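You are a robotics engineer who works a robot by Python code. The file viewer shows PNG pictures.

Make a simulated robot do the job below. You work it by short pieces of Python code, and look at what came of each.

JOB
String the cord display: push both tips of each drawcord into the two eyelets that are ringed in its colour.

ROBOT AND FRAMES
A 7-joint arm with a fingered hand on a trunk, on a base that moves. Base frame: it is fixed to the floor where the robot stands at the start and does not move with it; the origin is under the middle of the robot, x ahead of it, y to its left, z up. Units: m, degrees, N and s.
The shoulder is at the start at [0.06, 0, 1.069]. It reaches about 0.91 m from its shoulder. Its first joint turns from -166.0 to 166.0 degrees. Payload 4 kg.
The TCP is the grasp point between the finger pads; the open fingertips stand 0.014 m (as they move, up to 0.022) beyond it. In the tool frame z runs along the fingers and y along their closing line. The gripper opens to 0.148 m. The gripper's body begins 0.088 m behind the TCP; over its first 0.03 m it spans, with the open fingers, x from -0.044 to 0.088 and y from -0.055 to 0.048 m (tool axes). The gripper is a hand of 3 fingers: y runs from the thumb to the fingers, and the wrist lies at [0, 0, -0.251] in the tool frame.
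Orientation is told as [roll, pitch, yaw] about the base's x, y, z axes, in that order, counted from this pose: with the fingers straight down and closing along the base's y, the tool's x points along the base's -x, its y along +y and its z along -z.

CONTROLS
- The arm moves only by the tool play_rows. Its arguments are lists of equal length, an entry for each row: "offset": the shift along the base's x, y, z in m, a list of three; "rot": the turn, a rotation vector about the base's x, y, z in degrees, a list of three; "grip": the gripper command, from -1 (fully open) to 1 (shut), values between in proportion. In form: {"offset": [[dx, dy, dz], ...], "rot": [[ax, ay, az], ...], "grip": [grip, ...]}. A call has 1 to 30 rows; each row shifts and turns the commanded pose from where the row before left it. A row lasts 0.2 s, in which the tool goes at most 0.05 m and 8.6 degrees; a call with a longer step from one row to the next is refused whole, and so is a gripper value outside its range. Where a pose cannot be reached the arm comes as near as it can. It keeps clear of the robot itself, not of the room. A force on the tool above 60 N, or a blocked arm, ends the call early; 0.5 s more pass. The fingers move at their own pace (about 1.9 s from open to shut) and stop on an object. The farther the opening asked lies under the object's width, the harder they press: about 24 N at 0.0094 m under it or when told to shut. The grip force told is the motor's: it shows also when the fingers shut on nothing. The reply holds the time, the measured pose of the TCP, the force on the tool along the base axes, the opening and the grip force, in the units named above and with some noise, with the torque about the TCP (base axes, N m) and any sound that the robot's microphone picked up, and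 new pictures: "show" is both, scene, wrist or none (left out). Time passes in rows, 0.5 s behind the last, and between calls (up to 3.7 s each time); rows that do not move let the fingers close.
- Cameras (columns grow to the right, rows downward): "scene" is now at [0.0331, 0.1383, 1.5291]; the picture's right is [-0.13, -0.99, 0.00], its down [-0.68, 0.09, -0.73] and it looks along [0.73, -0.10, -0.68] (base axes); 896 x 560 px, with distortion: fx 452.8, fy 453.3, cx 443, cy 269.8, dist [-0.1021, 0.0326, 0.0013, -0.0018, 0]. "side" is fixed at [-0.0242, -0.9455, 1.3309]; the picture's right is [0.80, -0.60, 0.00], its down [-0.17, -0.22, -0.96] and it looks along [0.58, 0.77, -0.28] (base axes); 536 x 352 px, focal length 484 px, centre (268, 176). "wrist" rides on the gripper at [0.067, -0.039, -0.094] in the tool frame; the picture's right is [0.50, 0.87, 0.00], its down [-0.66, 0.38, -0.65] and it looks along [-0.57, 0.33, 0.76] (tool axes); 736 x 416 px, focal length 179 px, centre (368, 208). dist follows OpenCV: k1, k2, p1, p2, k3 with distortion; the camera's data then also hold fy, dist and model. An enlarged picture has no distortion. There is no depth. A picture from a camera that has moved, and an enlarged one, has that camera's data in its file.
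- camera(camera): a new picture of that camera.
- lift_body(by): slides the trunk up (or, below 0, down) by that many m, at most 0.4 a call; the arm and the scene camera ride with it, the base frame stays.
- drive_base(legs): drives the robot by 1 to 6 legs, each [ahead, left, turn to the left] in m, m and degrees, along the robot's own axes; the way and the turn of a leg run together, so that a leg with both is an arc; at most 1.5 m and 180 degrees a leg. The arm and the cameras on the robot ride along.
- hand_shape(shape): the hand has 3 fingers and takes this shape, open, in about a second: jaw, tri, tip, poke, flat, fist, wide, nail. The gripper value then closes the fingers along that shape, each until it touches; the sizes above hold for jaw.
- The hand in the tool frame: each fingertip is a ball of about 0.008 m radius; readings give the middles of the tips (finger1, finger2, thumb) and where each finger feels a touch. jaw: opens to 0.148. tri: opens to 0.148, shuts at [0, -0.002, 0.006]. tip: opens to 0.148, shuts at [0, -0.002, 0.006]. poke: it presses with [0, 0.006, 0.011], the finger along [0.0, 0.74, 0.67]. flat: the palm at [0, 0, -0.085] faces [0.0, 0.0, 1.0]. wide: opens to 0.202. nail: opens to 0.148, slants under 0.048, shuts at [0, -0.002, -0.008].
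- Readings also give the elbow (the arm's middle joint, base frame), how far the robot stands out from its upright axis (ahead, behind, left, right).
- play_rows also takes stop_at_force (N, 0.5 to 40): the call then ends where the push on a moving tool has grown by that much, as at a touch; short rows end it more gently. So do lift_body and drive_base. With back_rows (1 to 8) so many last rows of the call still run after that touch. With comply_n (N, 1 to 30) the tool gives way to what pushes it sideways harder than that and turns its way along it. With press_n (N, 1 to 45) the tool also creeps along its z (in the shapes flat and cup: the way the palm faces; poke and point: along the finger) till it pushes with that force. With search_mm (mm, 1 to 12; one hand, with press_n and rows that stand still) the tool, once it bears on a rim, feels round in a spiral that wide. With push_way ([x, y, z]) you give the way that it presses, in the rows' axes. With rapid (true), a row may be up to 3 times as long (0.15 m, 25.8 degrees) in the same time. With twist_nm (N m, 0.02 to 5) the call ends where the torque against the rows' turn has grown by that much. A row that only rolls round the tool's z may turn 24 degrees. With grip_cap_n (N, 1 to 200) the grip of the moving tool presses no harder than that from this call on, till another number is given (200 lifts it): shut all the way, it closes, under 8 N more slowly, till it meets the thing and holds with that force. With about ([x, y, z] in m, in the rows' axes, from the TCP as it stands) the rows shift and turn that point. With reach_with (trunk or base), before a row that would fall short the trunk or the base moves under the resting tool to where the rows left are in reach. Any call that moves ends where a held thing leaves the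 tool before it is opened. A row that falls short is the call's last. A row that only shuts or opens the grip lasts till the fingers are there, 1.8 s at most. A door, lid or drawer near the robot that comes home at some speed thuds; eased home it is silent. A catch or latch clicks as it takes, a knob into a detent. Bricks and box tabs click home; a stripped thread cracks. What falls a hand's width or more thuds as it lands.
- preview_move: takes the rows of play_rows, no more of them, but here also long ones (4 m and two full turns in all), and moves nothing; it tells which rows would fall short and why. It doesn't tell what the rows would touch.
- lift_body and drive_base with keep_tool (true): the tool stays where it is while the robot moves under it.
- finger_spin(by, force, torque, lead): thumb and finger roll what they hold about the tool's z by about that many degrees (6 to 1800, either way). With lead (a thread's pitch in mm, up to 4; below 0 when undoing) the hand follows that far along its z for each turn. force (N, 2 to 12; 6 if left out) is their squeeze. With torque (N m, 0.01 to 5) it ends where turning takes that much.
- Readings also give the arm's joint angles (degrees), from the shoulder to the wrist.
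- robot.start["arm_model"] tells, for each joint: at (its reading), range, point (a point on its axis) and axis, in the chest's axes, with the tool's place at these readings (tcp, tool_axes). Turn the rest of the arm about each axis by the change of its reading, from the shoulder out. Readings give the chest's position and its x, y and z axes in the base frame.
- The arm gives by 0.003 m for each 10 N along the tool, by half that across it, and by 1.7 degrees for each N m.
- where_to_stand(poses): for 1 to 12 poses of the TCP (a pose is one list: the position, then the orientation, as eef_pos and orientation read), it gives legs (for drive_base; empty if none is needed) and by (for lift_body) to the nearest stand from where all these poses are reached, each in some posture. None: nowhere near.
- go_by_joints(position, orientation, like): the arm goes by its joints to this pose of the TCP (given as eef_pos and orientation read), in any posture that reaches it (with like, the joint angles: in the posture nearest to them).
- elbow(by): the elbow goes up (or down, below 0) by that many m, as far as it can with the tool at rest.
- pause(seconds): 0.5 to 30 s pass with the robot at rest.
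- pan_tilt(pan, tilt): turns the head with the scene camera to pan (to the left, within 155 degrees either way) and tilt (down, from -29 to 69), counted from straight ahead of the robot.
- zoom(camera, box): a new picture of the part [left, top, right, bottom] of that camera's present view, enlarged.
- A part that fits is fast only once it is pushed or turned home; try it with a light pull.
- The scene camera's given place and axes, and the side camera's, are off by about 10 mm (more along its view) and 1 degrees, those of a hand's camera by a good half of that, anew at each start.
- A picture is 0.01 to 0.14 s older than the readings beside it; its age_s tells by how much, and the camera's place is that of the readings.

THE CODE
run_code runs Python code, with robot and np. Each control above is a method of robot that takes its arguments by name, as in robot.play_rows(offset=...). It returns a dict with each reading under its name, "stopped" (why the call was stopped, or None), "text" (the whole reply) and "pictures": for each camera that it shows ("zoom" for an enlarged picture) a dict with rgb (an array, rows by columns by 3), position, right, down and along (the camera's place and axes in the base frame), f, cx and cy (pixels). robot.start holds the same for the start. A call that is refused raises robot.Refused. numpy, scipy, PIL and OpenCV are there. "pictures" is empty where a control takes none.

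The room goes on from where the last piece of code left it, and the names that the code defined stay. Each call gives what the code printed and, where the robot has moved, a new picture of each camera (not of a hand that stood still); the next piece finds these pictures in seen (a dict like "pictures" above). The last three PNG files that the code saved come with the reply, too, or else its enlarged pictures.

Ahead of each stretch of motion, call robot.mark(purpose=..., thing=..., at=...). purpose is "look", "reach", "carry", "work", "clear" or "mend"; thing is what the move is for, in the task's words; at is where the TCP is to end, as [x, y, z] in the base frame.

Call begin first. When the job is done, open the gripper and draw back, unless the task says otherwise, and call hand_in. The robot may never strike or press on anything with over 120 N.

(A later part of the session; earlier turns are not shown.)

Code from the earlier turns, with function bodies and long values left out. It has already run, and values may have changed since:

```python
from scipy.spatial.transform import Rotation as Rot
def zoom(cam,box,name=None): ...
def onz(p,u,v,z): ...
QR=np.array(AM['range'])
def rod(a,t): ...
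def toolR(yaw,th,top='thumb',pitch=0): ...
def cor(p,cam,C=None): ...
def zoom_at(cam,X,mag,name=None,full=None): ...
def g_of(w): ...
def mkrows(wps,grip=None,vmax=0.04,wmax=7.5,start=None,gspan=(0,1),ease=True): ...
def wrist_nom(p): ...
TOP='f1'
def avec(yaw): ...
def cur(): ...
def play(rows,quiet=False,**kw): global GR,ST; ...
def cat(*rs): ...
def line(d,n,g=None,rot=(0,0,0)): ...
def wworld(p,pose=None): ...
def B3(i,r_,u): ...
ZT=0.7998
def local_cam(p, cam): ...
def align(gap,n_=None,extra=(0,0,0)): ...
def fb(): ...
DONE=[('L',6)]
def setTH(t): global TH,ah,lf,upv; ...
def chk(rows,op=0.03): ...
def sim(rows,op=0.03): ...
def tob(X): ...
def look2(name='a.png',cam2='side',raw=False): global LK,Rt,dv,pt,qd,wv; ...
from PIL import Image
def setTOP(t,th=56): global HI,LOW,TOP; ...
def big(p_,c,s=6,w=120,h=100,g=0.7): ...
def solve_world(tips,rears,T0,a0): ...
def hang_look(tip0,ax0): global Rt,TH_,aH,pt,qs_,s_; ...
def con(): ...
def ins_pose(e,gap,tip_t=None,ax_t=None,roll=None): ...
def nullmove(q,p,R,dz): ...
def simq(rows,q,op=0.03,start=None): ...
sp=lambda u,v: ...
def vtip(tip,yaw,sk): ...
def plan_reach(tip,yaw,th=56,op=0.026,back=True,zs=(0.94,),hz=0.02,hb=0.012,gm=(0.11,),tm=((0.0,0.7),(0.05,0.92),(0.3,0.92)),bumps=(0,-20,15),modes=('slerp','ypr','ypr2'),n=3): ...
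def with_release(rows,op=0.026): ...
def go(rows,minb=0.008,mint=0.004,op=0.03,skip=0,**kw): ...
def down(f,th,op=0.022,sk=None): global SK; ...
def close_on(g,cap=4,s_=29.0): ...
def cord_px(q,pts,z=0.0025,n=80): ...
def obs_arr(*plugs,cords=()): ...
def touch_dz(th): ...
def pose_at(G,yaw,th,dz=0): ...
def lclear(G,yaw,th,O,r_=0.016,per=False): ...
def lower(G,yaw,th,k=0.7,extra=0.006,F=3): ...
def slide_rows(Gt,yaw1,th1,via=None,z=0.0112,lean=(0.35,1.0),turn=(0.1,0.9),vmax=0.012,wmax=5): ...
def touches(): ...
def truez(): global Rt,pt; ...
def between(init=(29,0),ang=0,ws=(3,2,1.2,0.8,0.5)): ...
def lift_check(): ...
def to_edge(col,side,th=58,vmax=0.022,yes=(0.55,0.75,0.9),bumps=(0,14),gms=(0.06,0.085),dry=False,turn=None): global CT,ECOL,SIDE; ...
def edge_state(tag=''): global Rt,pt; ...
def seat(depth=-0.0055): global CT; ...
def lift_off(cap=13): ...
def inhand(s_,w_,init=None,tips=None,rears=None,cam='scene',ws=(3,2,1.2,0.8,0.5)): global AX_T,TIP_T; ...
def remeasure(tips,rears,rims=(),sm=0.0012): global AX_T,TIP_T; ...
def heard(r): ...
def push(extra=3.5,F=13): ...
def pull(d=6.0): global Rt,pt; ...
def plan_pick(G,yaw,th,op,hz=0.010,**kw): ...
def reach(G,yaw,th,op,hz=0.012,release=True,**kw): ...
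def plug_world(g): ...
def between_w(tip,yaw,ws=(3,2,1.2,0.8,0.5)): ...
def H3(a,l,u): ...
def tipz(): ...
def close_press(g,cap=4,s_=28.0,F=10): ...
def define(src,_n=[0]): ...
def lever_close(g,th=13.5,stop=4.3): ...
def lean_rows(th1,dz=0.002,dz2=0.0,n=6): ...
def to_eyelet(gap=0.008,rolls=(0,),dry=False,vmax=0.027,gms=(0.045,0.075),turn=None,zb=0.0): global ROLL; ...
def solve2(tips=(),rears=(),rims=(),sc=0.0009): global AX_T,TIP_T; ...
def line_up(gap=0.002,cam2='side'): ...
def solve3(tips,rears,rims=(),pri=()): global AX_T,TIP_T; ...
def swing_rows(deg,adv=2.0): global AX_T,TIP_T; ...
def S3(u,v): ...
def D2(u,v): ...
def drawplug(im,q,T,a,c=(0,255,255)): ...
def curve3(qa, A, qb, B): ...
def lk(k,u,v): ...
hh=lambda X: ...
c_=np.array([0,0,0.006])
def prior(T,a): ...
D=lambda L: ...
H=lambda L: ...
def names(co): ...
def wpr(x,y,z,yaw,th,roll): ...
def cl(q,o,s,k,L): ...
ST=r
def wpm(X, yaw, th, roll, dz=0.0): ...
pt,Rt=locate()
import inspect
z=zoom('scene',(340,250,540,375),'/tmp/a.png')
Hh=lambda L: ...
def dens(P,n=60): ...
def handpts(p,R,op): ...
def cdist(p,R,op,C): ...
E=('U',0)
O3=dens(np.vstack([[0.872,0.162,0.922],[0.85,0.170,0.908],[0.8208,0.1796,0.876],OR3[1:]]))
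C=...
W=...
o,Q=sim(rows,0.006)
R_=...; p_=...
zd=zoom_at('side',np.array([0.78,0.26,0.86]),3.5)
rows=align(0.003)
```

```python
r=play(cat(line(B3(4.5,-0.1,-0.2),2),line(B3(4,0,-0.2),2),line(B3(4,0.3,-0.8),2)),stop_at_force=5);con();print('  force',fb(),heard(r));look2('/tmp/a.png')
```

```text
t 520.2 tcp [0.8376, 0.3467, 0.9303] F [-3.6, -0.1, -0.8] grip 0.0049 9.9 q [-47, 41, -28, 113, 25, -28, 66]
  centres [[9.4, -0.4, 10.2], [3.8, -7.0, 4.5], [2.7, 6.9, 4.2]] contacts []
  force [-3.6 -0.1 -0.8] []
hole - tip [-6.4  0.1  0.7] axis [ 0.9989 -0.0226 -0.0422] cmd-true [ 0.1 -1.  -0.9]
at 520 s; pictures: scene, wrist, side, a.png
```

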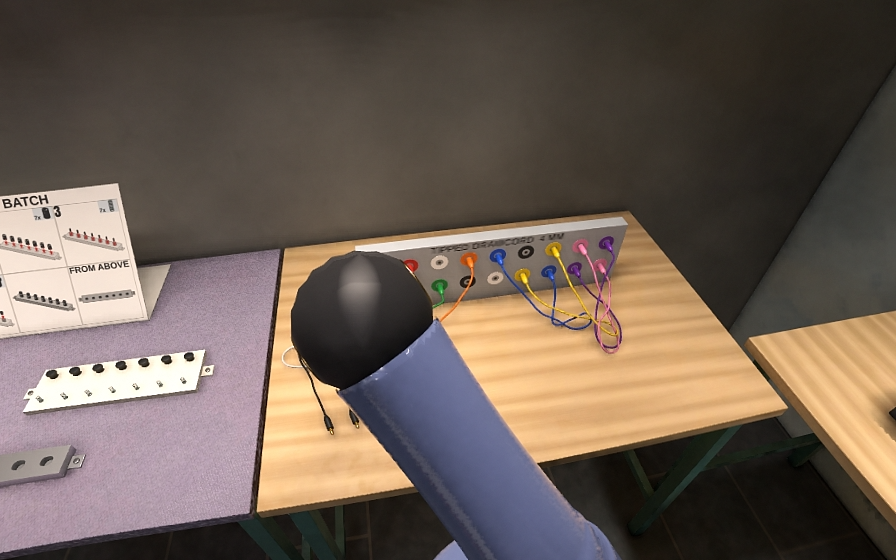

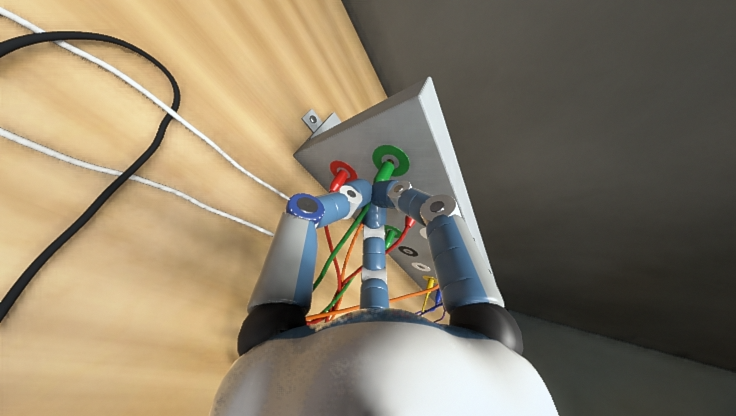

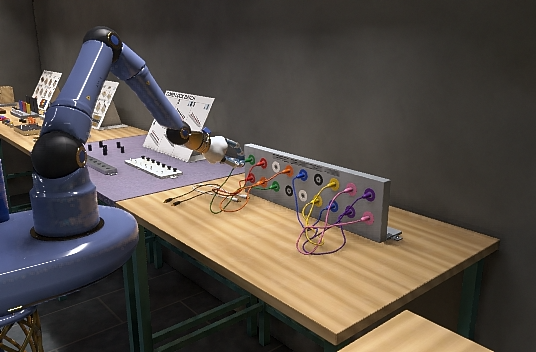

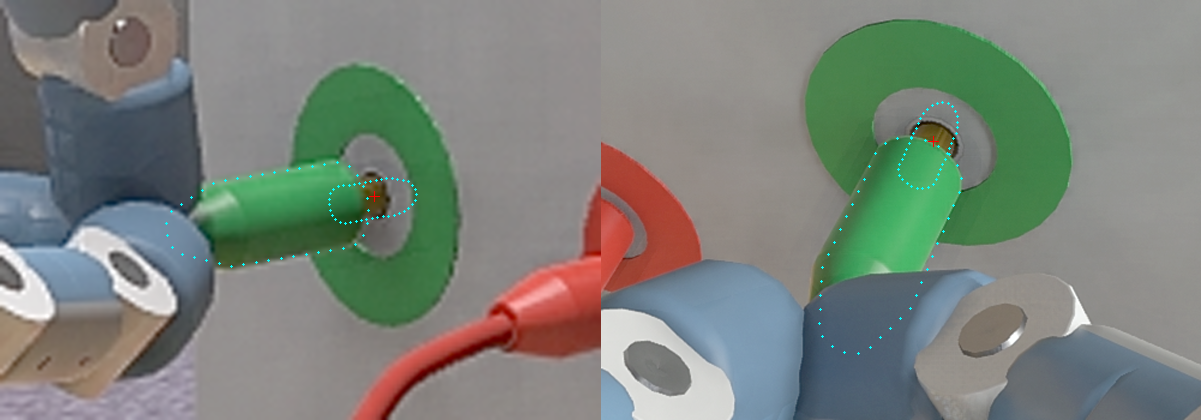

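```python
print(ST['fingertips'])
r=play(line(B3(10.5,0.2,0),4),stop_at_force=10);con();print('  force',fb(),heard(r));look2('/tmp/a.png')
```

```text
[[0.0047, 0.0032, 0.004], [-0.0055, 0.0049, 0.0048], [0.0006, -0.0076, 0.0043]]
t 521.4 tcp [0.8461, 0.3466, 0.9296] F [-8.5, -0.9, 0.2] grip 0.0051 10.2 q [-46, 42, -28, 111, 25, -26, 66] heard: snap
  centres [[8.0, -0.8, 9.9], [3.8, -7.0, 4.5], [2.5, 7.7, 3.8]] contacts []
  force [-8.5  0.4  0.2] ['heard: snap']
hole - tip [-15.    0.1   0.8] axis [ 0.9988 -0.0217 -0.0444] cmd-true [ 1.9 -0.7 -0.9]
at 521 s; pictures: scene, wrist, side, a.png
```

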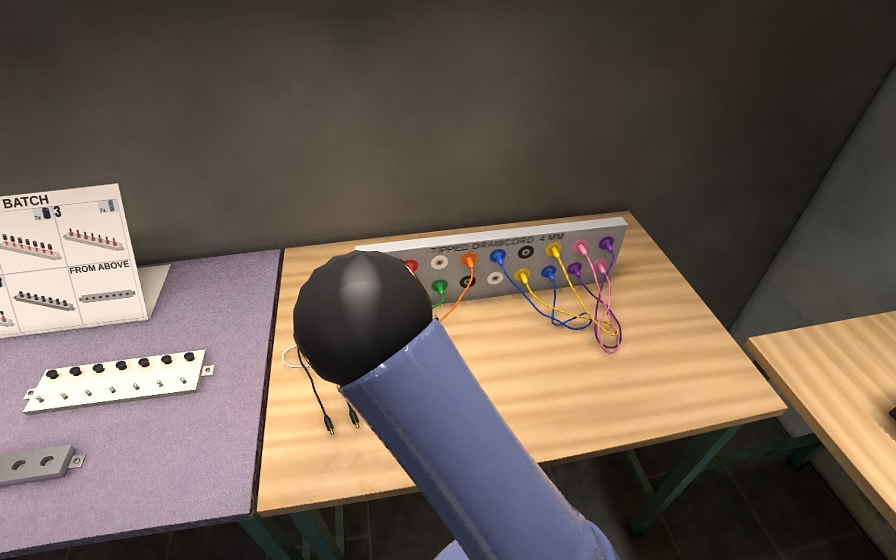

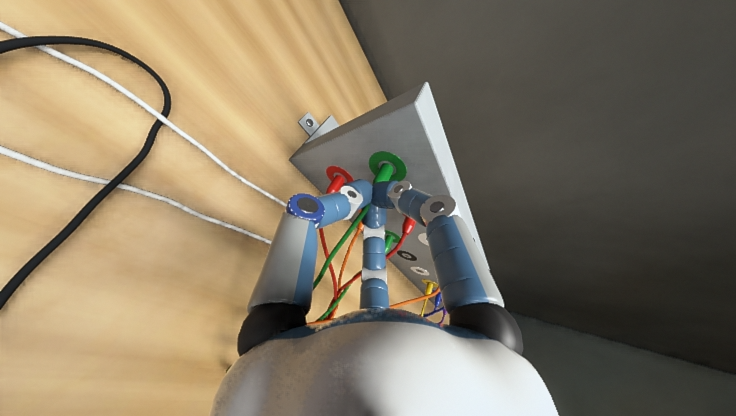

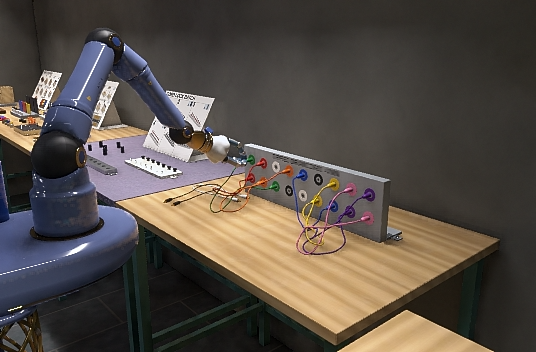

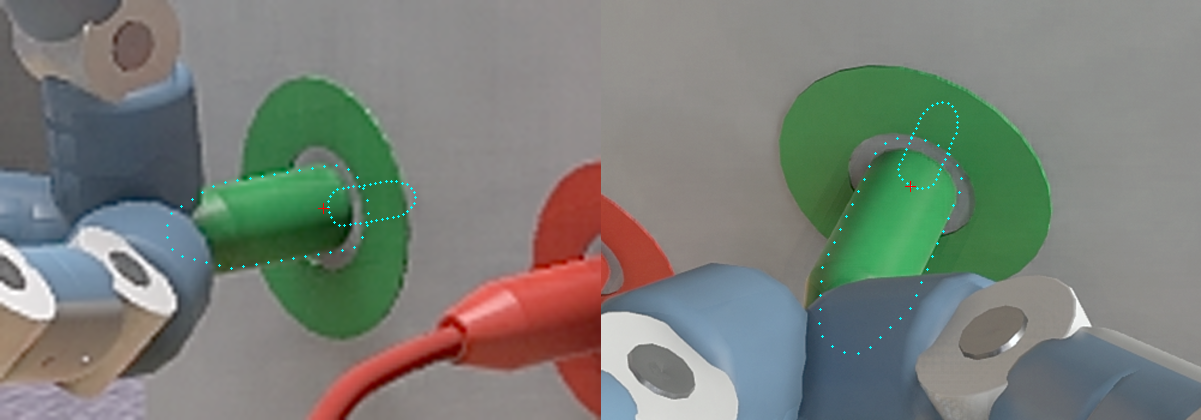

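```python
r=play(cat(line(B3(-8.5,0,0),2),line([0,0,0],1)));con();print('  force',fb(),heard(r));look2('/tmp/a.png')
zd=zoom_at('side',np.array([0.76,0.32,0.84]),3.5);Image.fromarray(zd['rgb']).resize((1072,704),Image.BICUBIC).save('/tmp/b.png')
```

```text
t 522.5 tcp [0.8419, 0.3468, 0.9298] F [3.4, 1.2, -0.6] grip 0.0039 9.5 q [-47, 41, -28, 113, 25, -27, 66]
  centres [[9.6, -0.1, 10.0], [3.8, -7.0, 4.5], [2.4, 6.5, 2.8]] contacts []
  force [ 3.5 -1.  -0.6] []
hole - tip [-10.8  -0.1  -0.3] axis [ 0.999  -0.0222 -0.0395] cmd-true [-2.4 -1.  -1.8]
at 522 s; pictures: scene, wrist, side, a.png, b.png
```

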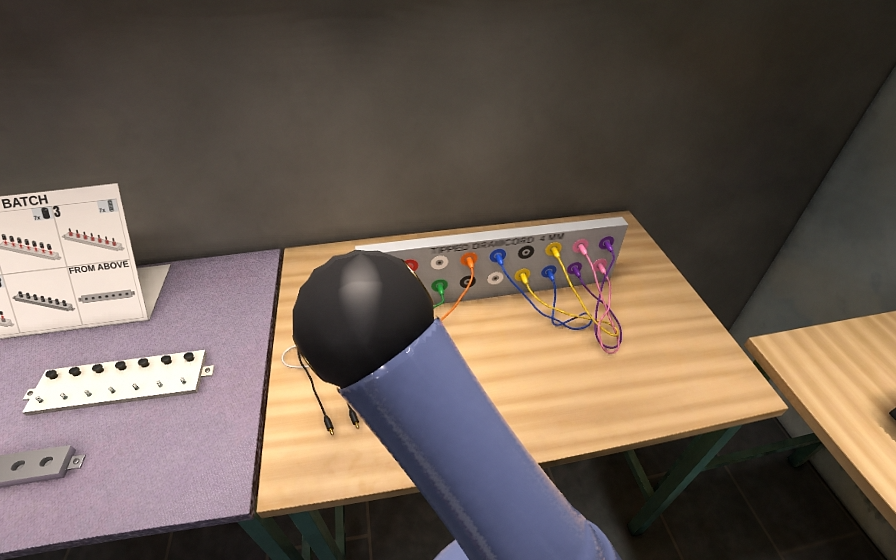

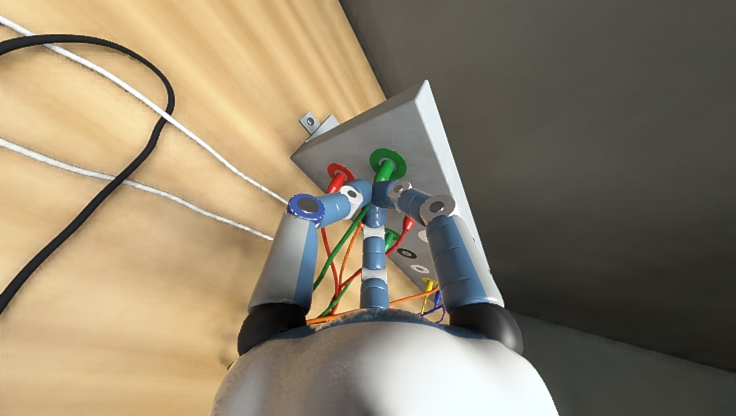

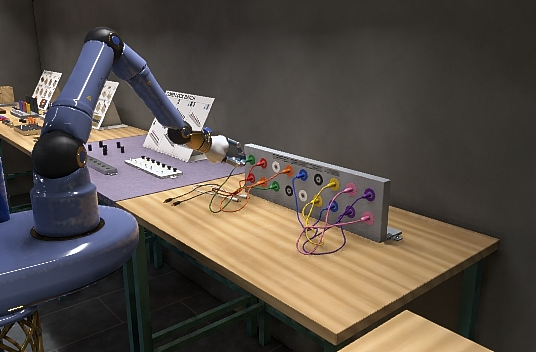

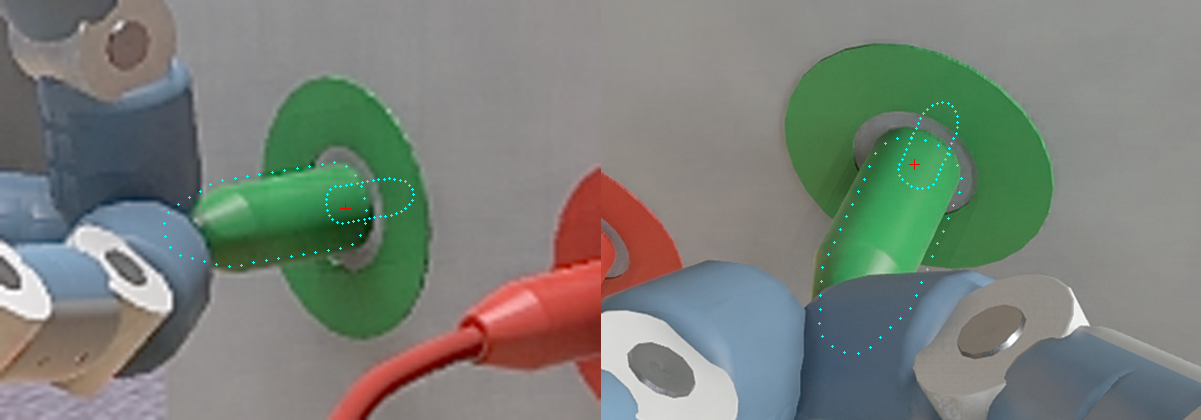

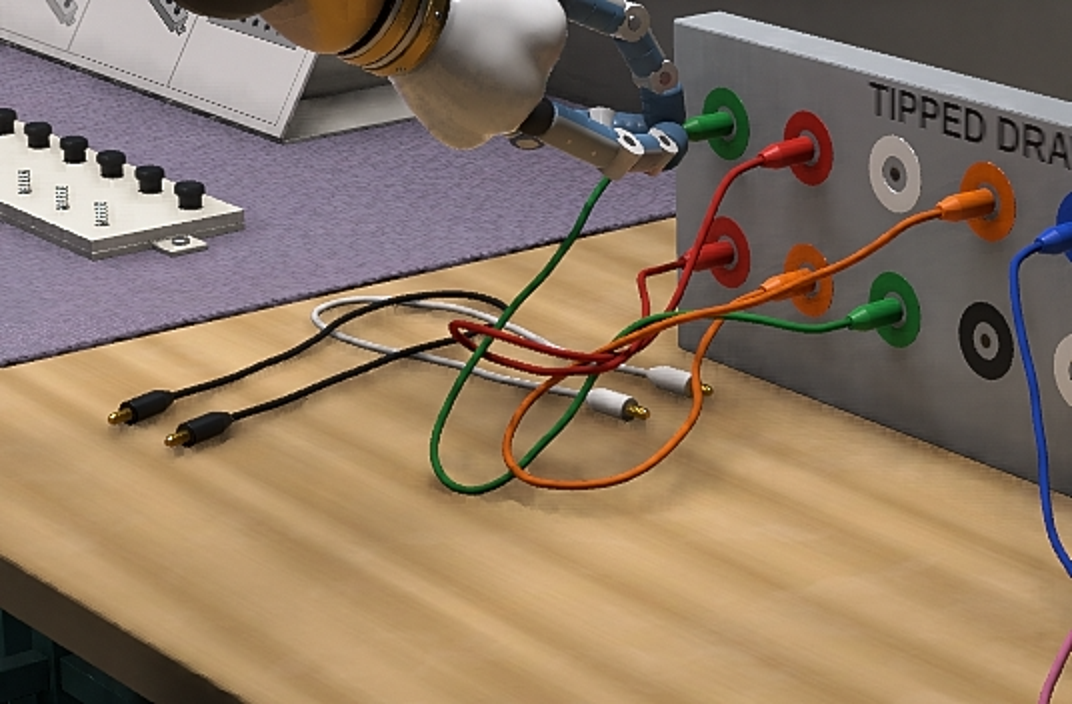

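```python
DONE.append(E);print(len(DONE))
zs=zoom_at('scene',np.array([0.78,0.47,0.81]),6,'/tmp/a.png')
zd=zoom_at('side',np.array([0.78,0.46,0.81]),6);Image.fromarray(zd['rgb']).resize((1072,704),Image.BICUBIC).save('/tmp/b.png')
zw=zoom('wrist',[0,0,330,186],'/tmp/c.png')
sc=cor(seen['scene'],'scene')
for uv in[(258,513),(500,470),(785,410),(283,250),(262,505)]:print(onz(sc,*uv,ZT).round(3))
```

```text
14
[0.484 0.557 0.8  ]
[0.51  0.168 0.8  ]
[ 0.541 -0.394  0.8  ]
[1.134 0.602 0.8  ]
[0.496 0.552 0.8  ]
at 522 s; pictures: a.png, b.png, c.png
```

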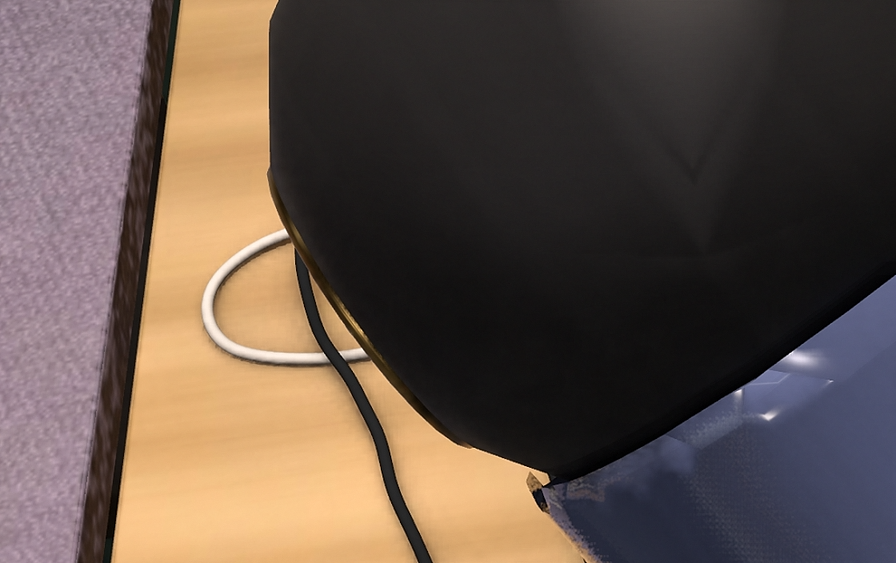

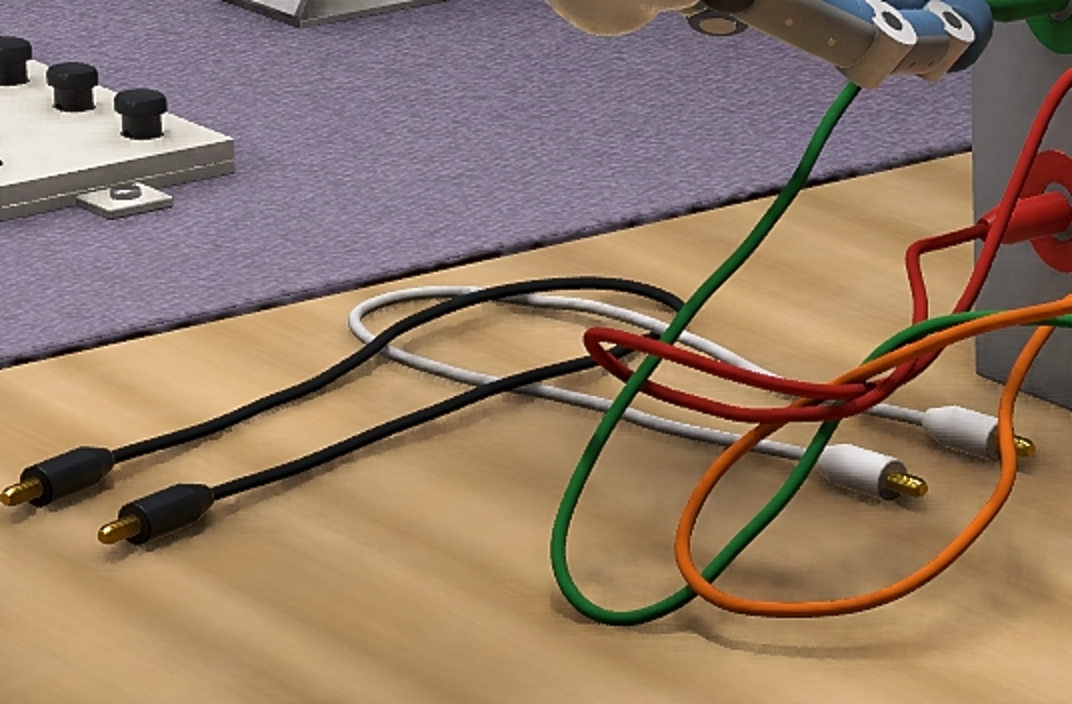

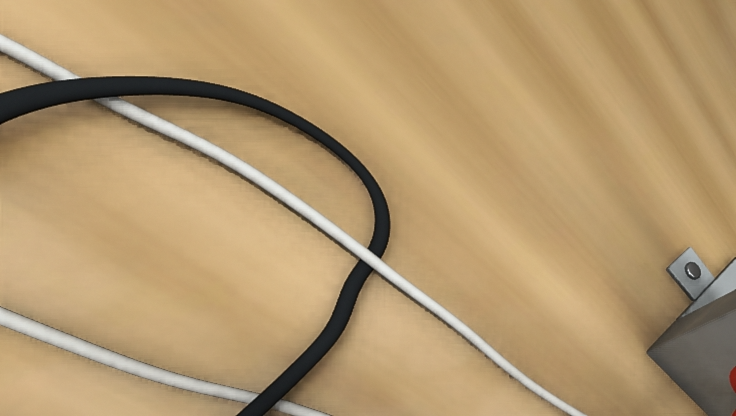

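```python
qw=wworld(zw,(pt,Rt));qd=local_cam(zd,'side')
print('black');BK=curve3(qw,[(0,107),(70,89),(140,85),(220,92),(290,118),(345,155)],qd,H([(330,378),(385,340),(420,315),(470,298),(520,287),(580,283),(630,287),(670,298),(685,308)]))
print('black right');BK2=curve3(qw,[(378,245),(350,290),(330,335),(290,380),(250,410)],qd,H([(685,315),(655,335),(600,358),(540,374),(490,390),(420,422)]))
print('white upper');WU=curve3(qw,[(0,42),(120,108),(220,160),(300,210),(372,260),(450,320),(520,375)],qd,H([(370,303),(420,293),(470,292),(530,300),(600,310),(660,327),(720,352),(780,378),(880,410)]))
sc=cor(zs,'scene');print([onz(sc,*uv,ZT+0.002).round(3).tolist() for uv in[(285,236),(235,265),(208,305),(225,345),(280,358),(340,356)]])
print('edge',[onz(sc,*uv,ZT).round(3).tolist() for uv in[(178,0),(145,290),(113,560)]])
sc0=cor(z,'scene') if z['rgb'].shape[1]==896 else None
```

```text
black
   (0, 107) [0.7967 0.5238 0.8081] h 8.3 e 0.1
   (70, 89) [0.8096 0.5249 0.8078] h 8.0 e 0.1
   (140, 85) [0.8218 0.5237 0.8069] h 7.1 e 0.0
   (220, 92) [0.8355 0.5198 0.8055] h 5.7 e 0.1
   (290, 118) [0.8448 0.5112 0.8044] h 4.6 e 0.0
   (345, 155) [0.8488 0.4992 0.8038] h 4.0 e 0.0
black right
   (378, 245) [0.8328 0.4743 0.8038] h 4.0 e 0.0
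   (350, 290) [0.8148 0.4667 0.8032] h 3.4 e 0.1
   (330, 335) [0.7991 0.4584 0.8045] h 4.7 e 0.0
   (290, 380) [0.7813 0.4531 0.8058] h 6.0 e 0.0
   (250, 410) [0.7686 0.4516 0.8055] h 5.7 e 0.0
white upper
   (0, 42) [0.8093 0.5377 0.8026] h 2.8 e 0.0
   (120, 108) [0.8144 0.5217 0.8038] h 4.0 e 0.1
   (220, 160) [0.8204 0.5062 0.8046] h 4.8 e 0.1
   (300, 210) [0.824  0.4895 0.8057] h 5.9 e 0.1
   (372, 260) [0.8266 0.4707 0.8063] h 6.5 e 0.1
   (450, 320) [0.8286 0.445  0.8059] h 6.1 e 0.0
   (520, 375) [0.8306 0.4164 0.8052] h 5.4 e 0.0
[[0.811, 0.532, 0.802], [0.8, 0.548, 0.802], [0.784, 0.555, 0.802], [0.766, 0.547, 0.802], [0.759, 0.528, 0.802], [0.757, 0.508, 0.802]]
edge [[0.933, 0.588, 0.8], [0.795, 0.578, 0.8], [0.689, 0.571, 0.8]]
at 522 s; pictures: none, as the robot has not moved
```

```python
BK3=curve3(sc,[(301,265),(306,295),(318,330),(335,360),(365,410)],qd,H([(250,410),(330,378),(385,340),(420,315),(470,298),(520,287),(580,283)]))
def wv(x,y,z,yaw,th=0,roll=0):
    R=rod(avec(yaw),np.radians(-roll))@toolR(yaw,th,TOP);return (np.array([x,y,z])-R@np.array([0,0,0.006]),R)
def simw(wps,op=0.014,vmax=0.04):
    rows=mkrows(wps,vmax=vmax,wmax=8);o,Q=sim(rows,op);print('rows',len(o),'board %.3f table %.3f'%tuple(o[:,:2].min(0)),'ik',o[:,2].all(),'q6 %.0f'%np.abs(Q[:,5]).min(),'margin %.0f'%np.minimum(Q-QR[:,0],QR[:,1]-Q).min(),'step %.0f'%np.abs(np.diff(Q,axis=0)).max());return Q
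p,R=cur();W0=[(p+B3(-14,0,14),R),wv(0.805,0.41,0.955,45,60),wv(0.787,0.49,0.90,85,35),wv(0.785,0.521,0.838,92,3),wv(0.785,0.521,0.808,92,0)]
Q=simw(W0+[wv(0.82,0.49,0.95,92,10),wv(0.83,0.48,1.12,92,25),wv(0.62,0.42,1.10,92,25),wv(0.60,0.15,0.95,92,15),wv(0.60,-0.08,0.81,92,0)]);print(Q[::2].round().astype(int));print(QR.T)
```

```text
(301, 265) [0.7926 0.5235 0.808 ] h 8.2 e 0.0
   (306, 295) [0.7797 0.5204 0.8078] h 8.0 e 0.1
   (318, 330) [0.7656 0.5152 0.8063] h 6.5 e 0.0
   (335, 360) [0.7537 0.5086 0.8049] h 5.1 e 0.1
   (365, 410) [0.7338 0.4972 0.8029] h 3.1 e 0.1
rows 46 board 0.040 table 0.000 ik False q6 27 margin 1 step 27
[[ -47   41  -28  113   25  -27   66]
 [ -40   34  -22  119    8  -31   70]
 [ -26   31  -11  120  -20  -33   78]
 [ -14   32   -2  115  -49  -35   89]
 [ -10   34    3  106  -83  -31  110]
 [ -15   40    0   93 -112  -37  132]
 [ -21   48   -6   77 -129  -50  143]
 [ -31   56  -14   62 -143  -58  158]
 [ -38   68  -22   41 -153  -71  171]
 [ -39   74  -34   34 -143  -76  169]
 [ -34   71  -33   26 -142  -85  168]
 [ -29   67  -33   19 -137  -92  168]
 [ -29   61  -44   23 -123  -97  164]
 [ -28   59  -54   20 -107 -102  166]
 [ -52   43  -63   64 -117  -93  148]
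 [ -70   31  -71   88 -125  -85  143]
 [ -79   24  -79  102 -133  -78  138]
 [ -75   22  -80  111 -136  -74  128]
 [ -65   23  -78  116 -137  -70  116]
 [ -51   28  -73  119 -135  -68  103]
 [ -38   34  -68  119 -133  -64   92]
 [ -26   41  -64  118 -129  -59   82]
 [ -15   48  -59  114 -125  -55   74]
 [  -8   53  -56  110 -122  -51   69]]
[[-164.  -84. -147.    2. -164. -115. -172.]
 [ 164.  118.  147.  147.  164.  115.  172.]]
at 522 s; pictures: none, as the robot has not moved
```

```python
sc0=cor(z,'scene')
BKall=np.array([onz(sc0,u,v,ZT+0.004) for u,v in[(333,561),(318,520),(305,485),(290,445),(272,415),(262,390),(264,365),(280,345),(300,340),(318,352),(332,380),(340,415),(348,455),(362,485),(373,506),(387,545)]]);print(BKall[:,:2].round(3).tolist());print(np.cumsum(np.linalg.norm(np.diff(BKall,axis=0),axis=1)).round(3))
def wt(x,y,z,yaw,tilt=0,az=0):
    k=np.cross([0,0,-1.],avec(az));R=rod(k,np.radians(tilt))@toolR(yaw,0,TOP);return (np.array([x,y,z])-R@np.array([0,0,0.006]),R)
for yw in(103,163):
    W0=[(p+B3(-14,0,14),R),wv(0.805,0.41,0.955,45,58),wv(0.787,0.49,0.91,yw-10,35),wv(0.785,0.521,0.838,yw,3),wv(0.785,0.521,0.808,yw,0)]
    Q=simw(W0+[wt(0.82,0.49,0.95,yw,12,40),wt(0.83,0.48,1.11,yw,32,40),wt(0.63,0.42,1.09,yw,20,50),wt(0.60,0.15,0.95,yw-10,10,80),wt(0.60,-0.08,0.81,yw-10)]);print(Q[::2].round().astype(int))
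```

```text
[[0.712, 0.295], [0.734, 0.299], [0.753, 0.304], [0.776, 0.309], [0.795, 0.317], [0.81, 0.32], [0.825, 0.319], [0.836, 0.311], [0.838, 0.301], [0.83, 0.293], [0.812, 0.288], [0.791, 0.285], [0.768, 0.284], [0.75, 0.279], [0.738, 0.275], [0.717, 0.271]]
[0.023 0.043 0.066 0.086 0.102 0.117 0.131 0.141 0.152 0.171 0.192 0.215 0.233 0.246 0.267]
rows 47 board 0.040 table 0.000 ik False q6 27 margin 1 step 18
[[ -47   41  -28  113   25  -27   66]
 [ -40   34  -22  119    9  -30   69]
 [ -26   30  -11  119  -20  -31   78]
 [ -13   32    0  114  -50  -31   90]
 [  -7   34    7  105  -85  -29  111]
 [ -11   39    3   93 -113  -37  131]
 [ -17   46   -2   78 -129  -50  139]
 [ -23   54   -7   63 -141  -60  147]
 [ -33   62  -14   49 -152  -67  157]
 [ -37   75  -19   32 -160  -75  164]
 [ -37   64  -20   45 -159  -67  160]
 [ -36   56  -20   48 -159  -67  157]
 [ -36   46  -20   54 -158  -63  155]
 [ -35   38  -20   58 -157  -59  153]
 [ -40   26  -20   76 -159  -55  152]
 [ -47   15  -23   92 -163  -52  156]
 [ -70    7  -45  104 -163  -54  156]
 [ -74    4  -57  112 -163  -53  150]
 [ -68    5  -61  119 -161  -52  140]
 [ -57   11  -63  122 -153  -53  123]
 [ -41   21  -61  122 -145  -54  108]
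 [ -28   29  -57  121 -140  -52   94]
 [ -15   37  -52  118 -135  -49   84]
 [  -4   45  -48  112 -131  -46   76]]
rows 54 board 0.030 table 0.000 ik False q6 27 margin 1 step 27
[[ -47   41  -28  113   25  -27   66]
 [ -40   34  -22  119    9  -30   69]
 [ -26   30  -11  119  -19  -31   77]
 [ -13   32    0  114  -50  -31   90]
 [  -6   35    6  106  -81  -34  105]
 [  -6   39    4   95 -104  -43  116]
 [  -8   45    1   82 -119  -55  121]
 [ -10   53    0   65 -130  -69  123]
 [ -13   65   -1   41 -138  -85  124]
 [ -16   74   -5   23 -142  -99  120]
 [ -21   75  -14   23 -141 -105  108]
 [ -29   75  -24   23 -141  -99  104]
 [ -36   77  -31   23 -145  -88  103]
 [ -42   72  -33   41 -146  -70   98]
 [ -42   63  -34   47 -146  -69   94]
 [ -42   54  -34   52 -146  -67   91]
 [ -42   45  -35   55 -145  -65   89]
 [ -45   35  -36   66 -145  -59   85]
 [ -55   24  -39   83 -151  -56   88]
 [ -65   12  -42   98 -160  -53   94]
 [ -74    6  -53  108 -163  -54   94]
 [ -72    4  -59  116 -163  -53   86]
 [ -63    7  -63  121 -157  -52   72]
 [ -49   16  -63  122 -149  -54   55]
 [ -35   25  -59  122 -143  -53   41]
 [ -21   33  -54  120 -138  -50   29]
 [ -10   41  -50  115 -133  -47   19]
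 [  -2   47  -47  110 -130  -45   14]]
at 522 s; pictures: none, as the robot has not moved
```

```python
zb=zoom_at('scene',np.array([0.66,0.46,0.805]),4,'/tmp/a.png');scb=cor(zb,'scene')
W0=[(p+B3(-14,0,14),R),wv(0.805,0.41,0.955,45,58),wv(0.785,0.485,0.91,92,38),wt(0.782,0.520,0.838,103,9,35),wt(0.785,0.5215,0.808,103,7,15)]
Q=simw(W0+[wt(0.805,0.50,0.95,103,22,55),wt(0.815,0.48,1.11,103,40,62),wt(0.63,0.42,1.09,103,35,80),wt(0.60,0.15,0.95,95,22,90),wt(0.60,-0.08,0.81,90,5,90)]);print(Q[::2].round().astype(int))
```

```text
rows 46 board 0.040 table -0.001 ik True q6 27 margin 5 step 18
[[ -47   41  -28  113   25  -27   66]
 [ -40   34  -22  119    8  -30   69]
 [ -25   30  -10  119  -21  -31   78]
 [ -12   32    1  114  -51  -31   91]
 [  -6   35    7  105  -86  -30  112]
 [ -10   40    3   93 -113  -39  129]
 [ -16   47   -1   78 -128  -52  137]
 [ -24   52   -7   68 -140  -56  144]
 [ -36   56  -15   62 -151  -55  154]
 [ -42   66  -21   52 -159  -57  162]
 [ -39   55  -18   63 -155  -51  154]
 [ -34   45  -15   68 -152  -50  148]
 [ -30   38  -13   68 -148  -53  145]
 [ -24   32   -9   70 -141  -54  139]
 [ -24   22   -8   86 -140  -54  136]
 [ -25   11   -8  101 -140  -53  135]
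 [ -22    5  -10  111 -142  -57  133]
 [ -17    5  -14  117 -144  -58  126]
 [ -12    8  -18  120 -146  -58  117]
 [  -6   13  -22  120 -147  -58  109]
 [  -1   20  -25  118 -148  -56  102]
 [   5   27  -27  116 -148  -51   95]
 [  11   35  -28  112 -147  -46   90]
 [  15   42  -28  107 -146  -43   87]]
at 522 s; pictures: a.png
```

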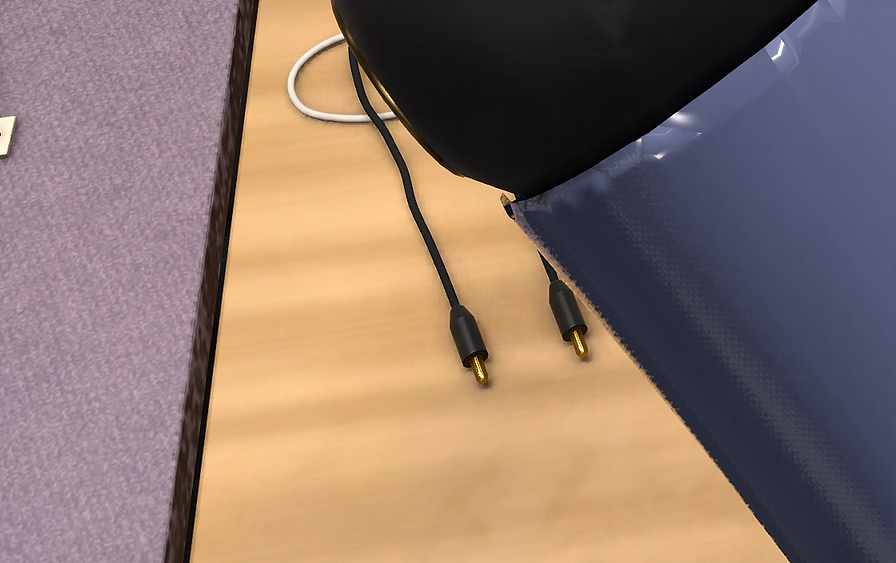

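```python
print([onz(scb,u,v,ZT+0.0056).round(4).tolist() for u,v in[(483,384),(456,306),(583,358),(556,281)]])
COL='black'
W=[wv(0.805,0.41,0.955,45,58),wv(0.785,0.485,0.91,92,38),wt(0.784,0.516,0.850,103,10,35),wt(0.786,0.5174,0.830,103,7,15)]
leave(W,op=0.018,op0=0.019,back=(-14,0,14),first=(1.5,0,0,0.012),dry=True)
leave(W,op=0.018,op0=0.019,back=(-14,0,14),first=(1.5,0,0,0.012),thing='black drawcord, at its bend');E=('L',3);setTH(0)
w_=zoom('wrist',[245,120,515,273]);d_=zoom_at('side',np.array([0.785,0.52,0.815]),6)
Image.fromarray((255*(w_['rgb']/255)**0.8).astype('uint8')).save('/tmp/a.png');Image.fromarray(d_['rgb']).resize((1072,704),Image.BICUBIC).save('/tmp/b.png')
```

```text
[[0.6022, 0.4449, 0.8054], [0.6425, 0.4597, 0.8054], [0.6094, 0.4007, 0.8054], [0.6499, 0.4141, 0.8054]]
  rows 20 board 0.023 table 0.018 ik True q6 27 margin 4 step 17 [ -42.   65.  -22.   51. -160.  -60.  162.]
  rows 20 clear board 0.023 table 0.018 ik True min|q6| 27 end [-42, 65, -22, 51, -160, -60, 162]
t 527.0 tcp [0.7858, 0.518, 0.8351] F [-0.9, 0.1, -0.2] grip 0.0187 0.0 q [-48, 68, -38, 51, -144, -63, 156]
  only 1 eyelets
  true z of tips [30.0, 31.9, 28.2] contacts [] cmd-true [-0.6 -0.8  0.6]
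at 527 s; pictures: scene, wrist, side, a.png, b.png
```

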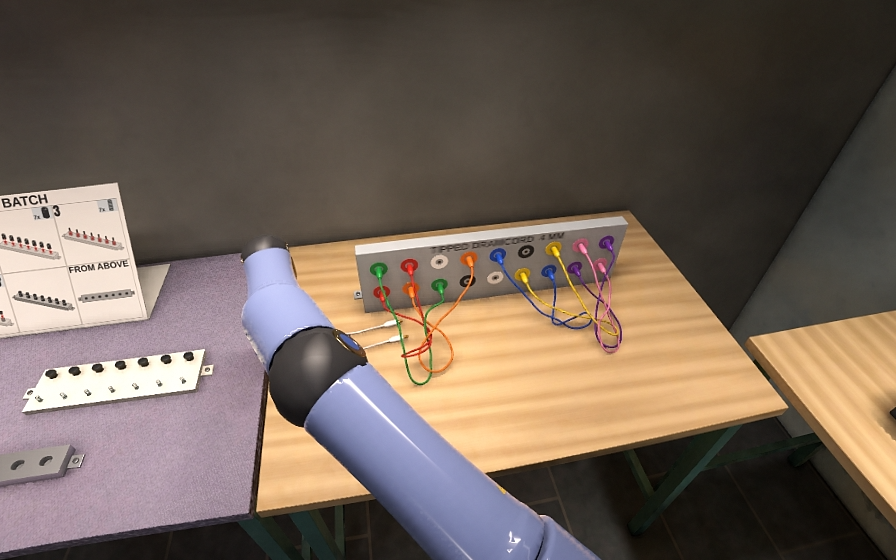

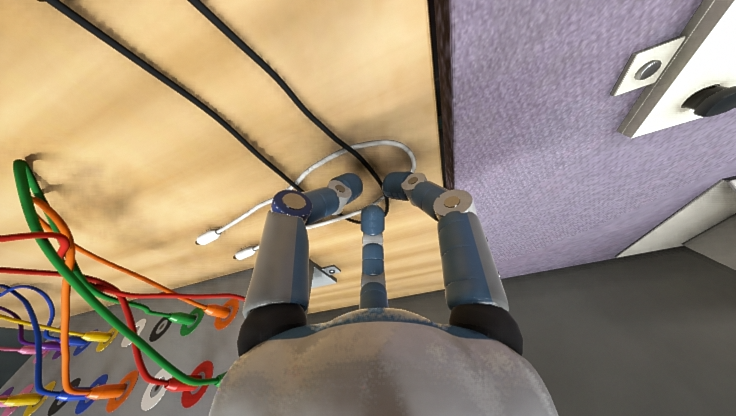

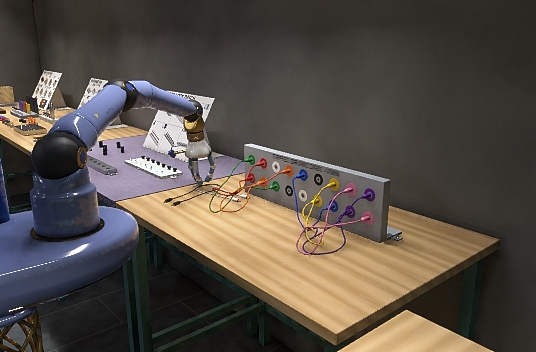

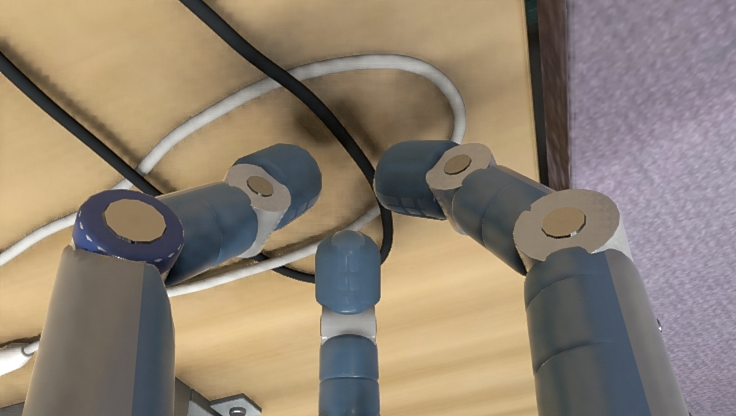

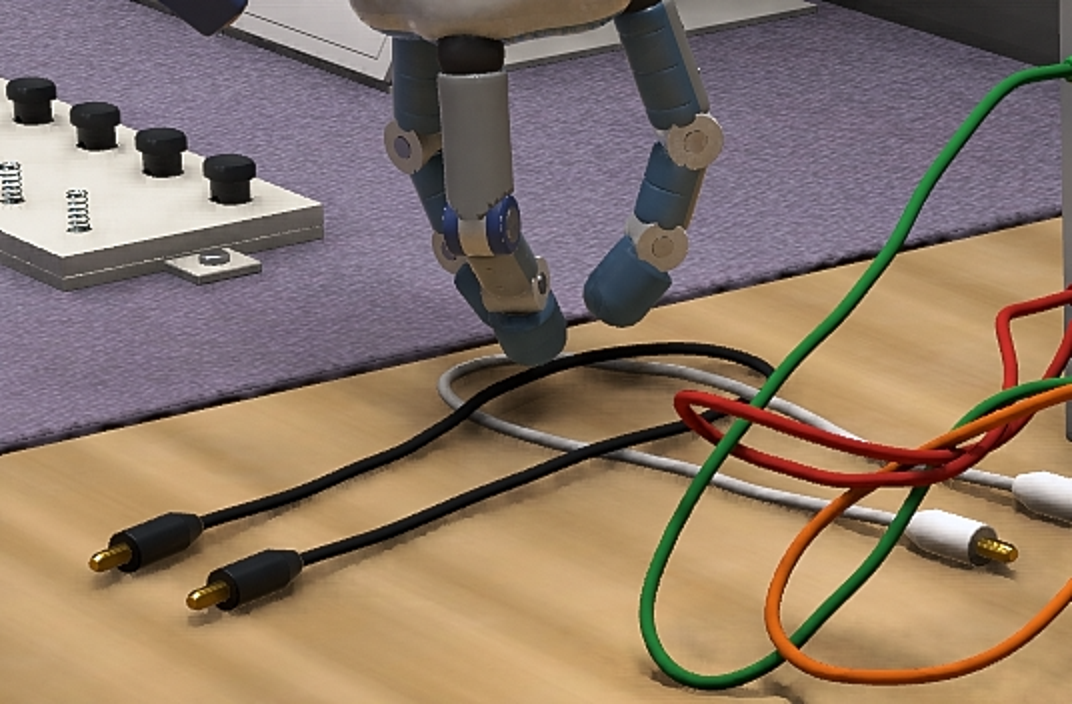

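```python
qw=wworld(w_,(pt,Rt));qd=local_cam(d_,'side')
C=curve3(qw,[(283,78),(315,108),(345,142),(366,170)],qd,H([(420,445),(468,410),(500,385),(550,368),(600,355),(660,349)]))
c_=pt+Rt@np.array([0,0,0.006]);print(c_)
for x in C:print(np.round([(x-c_)@avec(13)*1000,(x-c_)@avec(103)*1000],1))
for x in ST['fingertips']:x=pt+Rt@np.array(x);print('tip',np.round([(x-c_)@avec(13)*1000,(x-c_)@avec(103)*1000,(x[2]-ZT)*1000],1))
Image.fromarray(w_['rgb'][::4,::4]).save('/tmp/a.png')
```

```text
Traceback (most recent call last):
  File "code447", line 1, in <module>
    qw=wworld(w_,(pt,Rt));qd=local_cam(d_,'side')
  File "code28", line 40, in wworld
    pos,R=cur() if pose is None else pose;q=wt(p)
                                            ~~^^^
TypeError: wt() missing 3 required positional arguments: 'y', 'z', and 'yaw'
at 527 s; pictures: none, as the robot has not moved
```

```python
wtl=wt
def wt(p): return cor(wrist_nom(p),'wrist')
def dens(P,n=200):
    P=np.array(P,float);s=np.r_[0,np.cumsum(np.linalg.norm(np.diff(P,axis=0),axis=1))];t=np.linspace(0,s[-1],n);return np.stack([np.interp(t,s,P[:,k]) for k in range(P.shape[1])],1)
qw=wworld(w_,(pt,Rt));qd=local_cam(d_,'side')
C=curve3(qw,[(283,78),(315,108),(345,142),(366,170)],qd,H([(420,445),(468,410),(500,385),(550,368),(600,355),(660,349)]))
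c_=pt+Rt@np.array([0,0,0.006]);print(c_)
for x in C:print(np.round([(x-c_)@avec(13)*1000,(x-c_)@avec(103)*1000],1))
for x in ST['fingertips']:x=pt+Rt@np.array(x);print('tip',np.round([(x-c_)@avec(13)*1000,(x-c_)@avec(103)*1000,(x[2]-ZT)*1000],1))
Image.fromarray(w_['rgb'][::4,::4]).save('/tmp/a.png')
```

```text
(283, 78) [0.7555 0.5104 0.8047] h 4.9 e 0.0
   (315, 108) [0.7663 0.5161 0.8066] h 6.8 e 0.0
   (345, 142) [0.7802 0.521  0.8072] h 7.4 e 0.1
   (366, 170) [0.7931 0.5244 0.8072] h 7.4 e 0.1
[0.7866 0.5182 0.8294]
[-32.1  -0.5]
[-20.3   2.5]
[-5.6  4.3]
[7.6 4.7]
tip [ 1.2 17.4 30. ]
tip [15.8 -8.5 31.9]
tip [-15.   -8.4  28.2]
at 527 s; pictures: a.png
```

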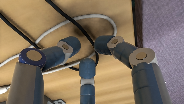

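```python
off_=cur()[0]-pt
tg=wtl(*(np.array([0.7866,0.5184,ZT+0.0086])+off_),103,2.5,15)
robot.mark(purpose='reach',thing='black drawcord, at its bend',at=tg[0].tolist())
rows=cat(mkrows([tg],vmax=0.008,wmax=4),line([0,0,-0.0004],1,g_of(0.008)),line([0,0,0],1,1.0))
go(rows,minb=0.004,mint=-0.004,op=0.018,grip_cap_n=8);con();truez();print(fb())
w_=zoom('wrist',[305,150,440,226]);d_=zoom_at('side',np.array([0.785,0.52,0.815]),6)
Image.fromarray((255*(w_['rgb']/255)**0.6).astype('uint8')).save('/tmp/a.png');Image.fromarray(d_['rgb']).resize((1072,704),Image.BICUBIC).save('/tmp/b.png')
```

```text
rows 6 clear board 0.116 table -0.002 ik True min|q6| 65 end [-44, 75, -37, 39, -143, -71, 158]
t 528.8 tcp [0.7856, 0.5193, 0.8147] F [-0.2, 0.5, -0.7] grip 0.0093 8.0 q [-46, 75, -42, 41, -138, -71, 156]
  centres [[17.5, 0.3, 1.3], [3.5, -7.8, 2.0], [3.8, 9.1, 0.8]] contacts []
  only 2 eyelets
  true z of tips [11.4, 12.4, 10.4] contacts [] cmd-true [ 0.6 -1.  -1.1]
[-0.2 -0.5 -0.7]
at 529 s; pictures: scene, wrist, side, a.png, b.png
```

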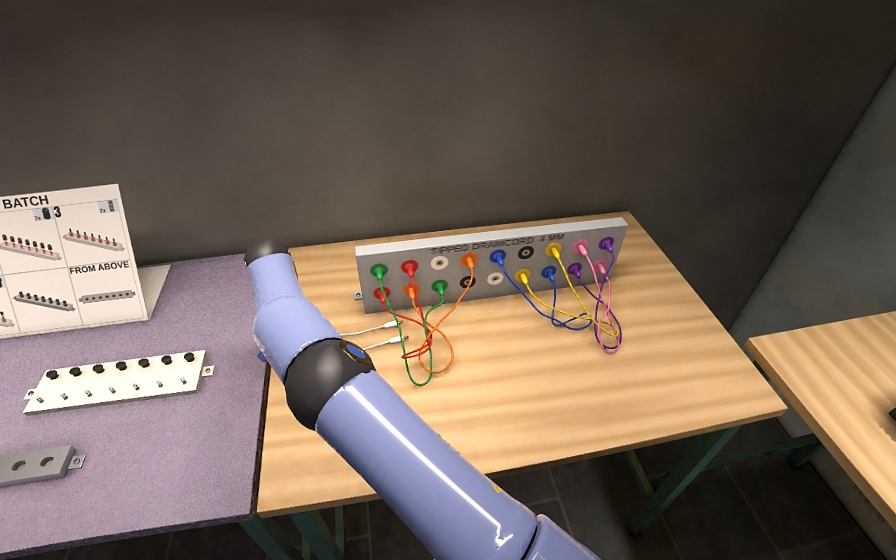

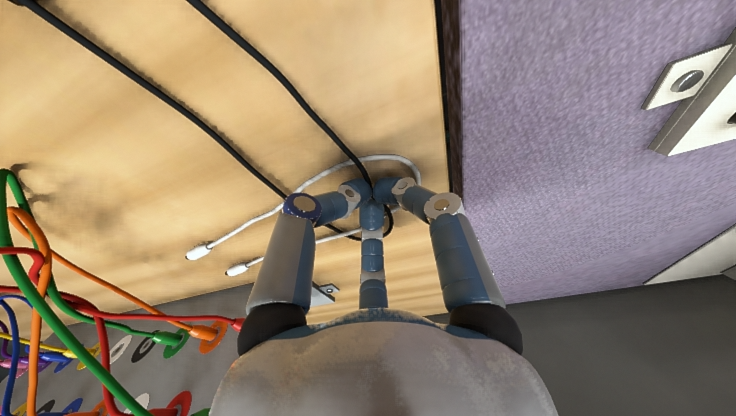

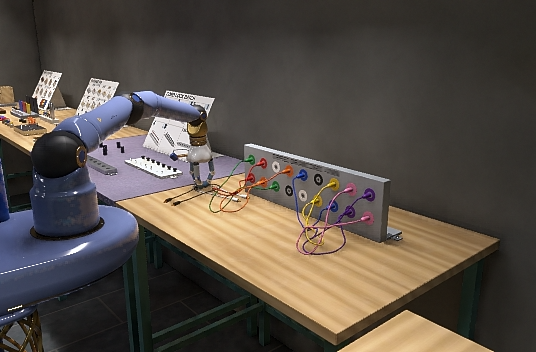

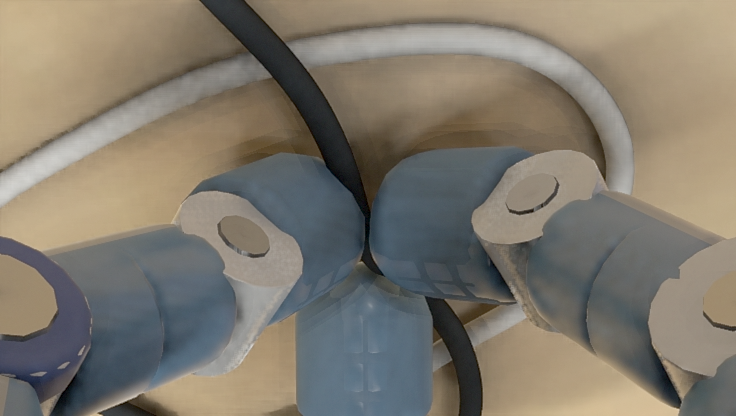

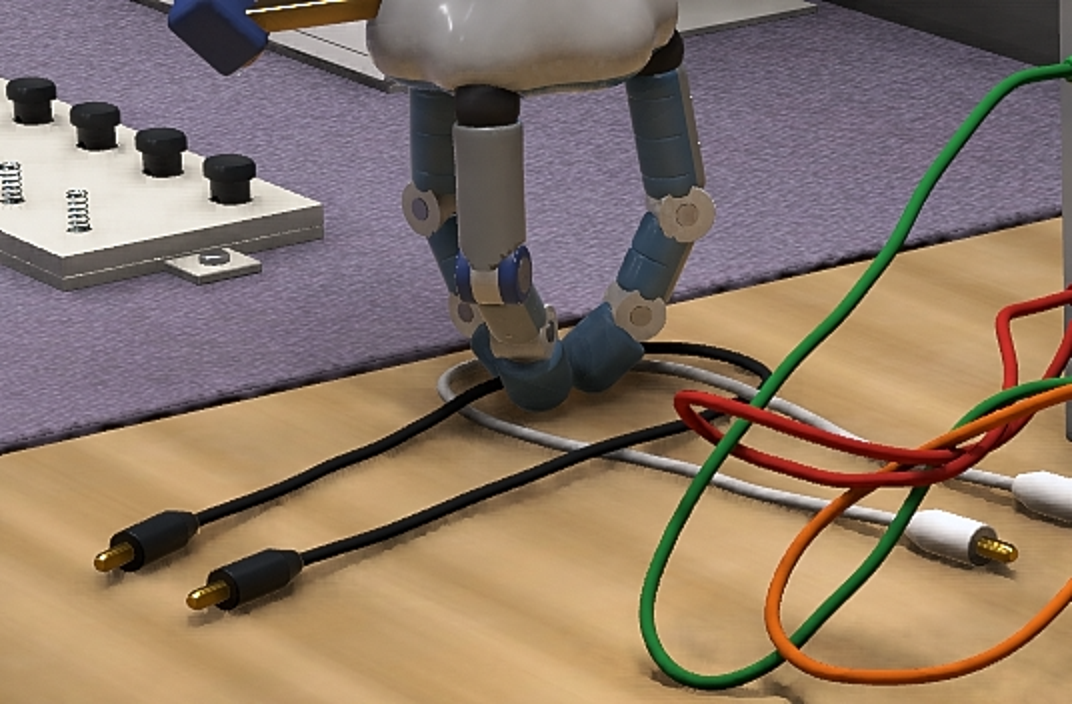

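```python
play(cat(line([0,0,-0.0012],1,g_of(0.0135)),line([0,0,-0.0026],1,g_of(0.0135)),line([0,0,0],1,1.0)),grip_cap_n=7);con();truez();print(fb())
w_=zoom('wrist',[305,150,440,226]);d_=zoom_at('side',np.array([0.785,0.52,0.815]),6)
Image.fromarray((255*(w_['rgb']/255)**0.6).astype('uint8')).save('/tmp/a.png');Image.fromarray(d_['rgb']).resize((1072,704),Image.BICUBIC).save('/tmp/b.png')
```

```text
t 530.3 tcp [0.7855, 0.5163, 0.8159] F [-2.3, -0.4, 11.8] grip 0.0 0.0 q [-46, 75, -42, 41, -138, -71, 156]
  centres [[19.4, -1.0, -0.8], [3.1, -9.1, -1.4], [4.1, 7.6, -1.2]] contacts [[17.2, 4.4, -10.4], [7.1, 10.7, -10.8]]
  only 2 eyelets
  true z of tips [10.0, 9.7, 9.0] contacts [0.1, -0.7] cmd-true [ 0.8  0.1 -5.5]
[-2.3  0.3 11.8]
at 530 s; pictures: scene, wrist, side, a.png, b.png
```

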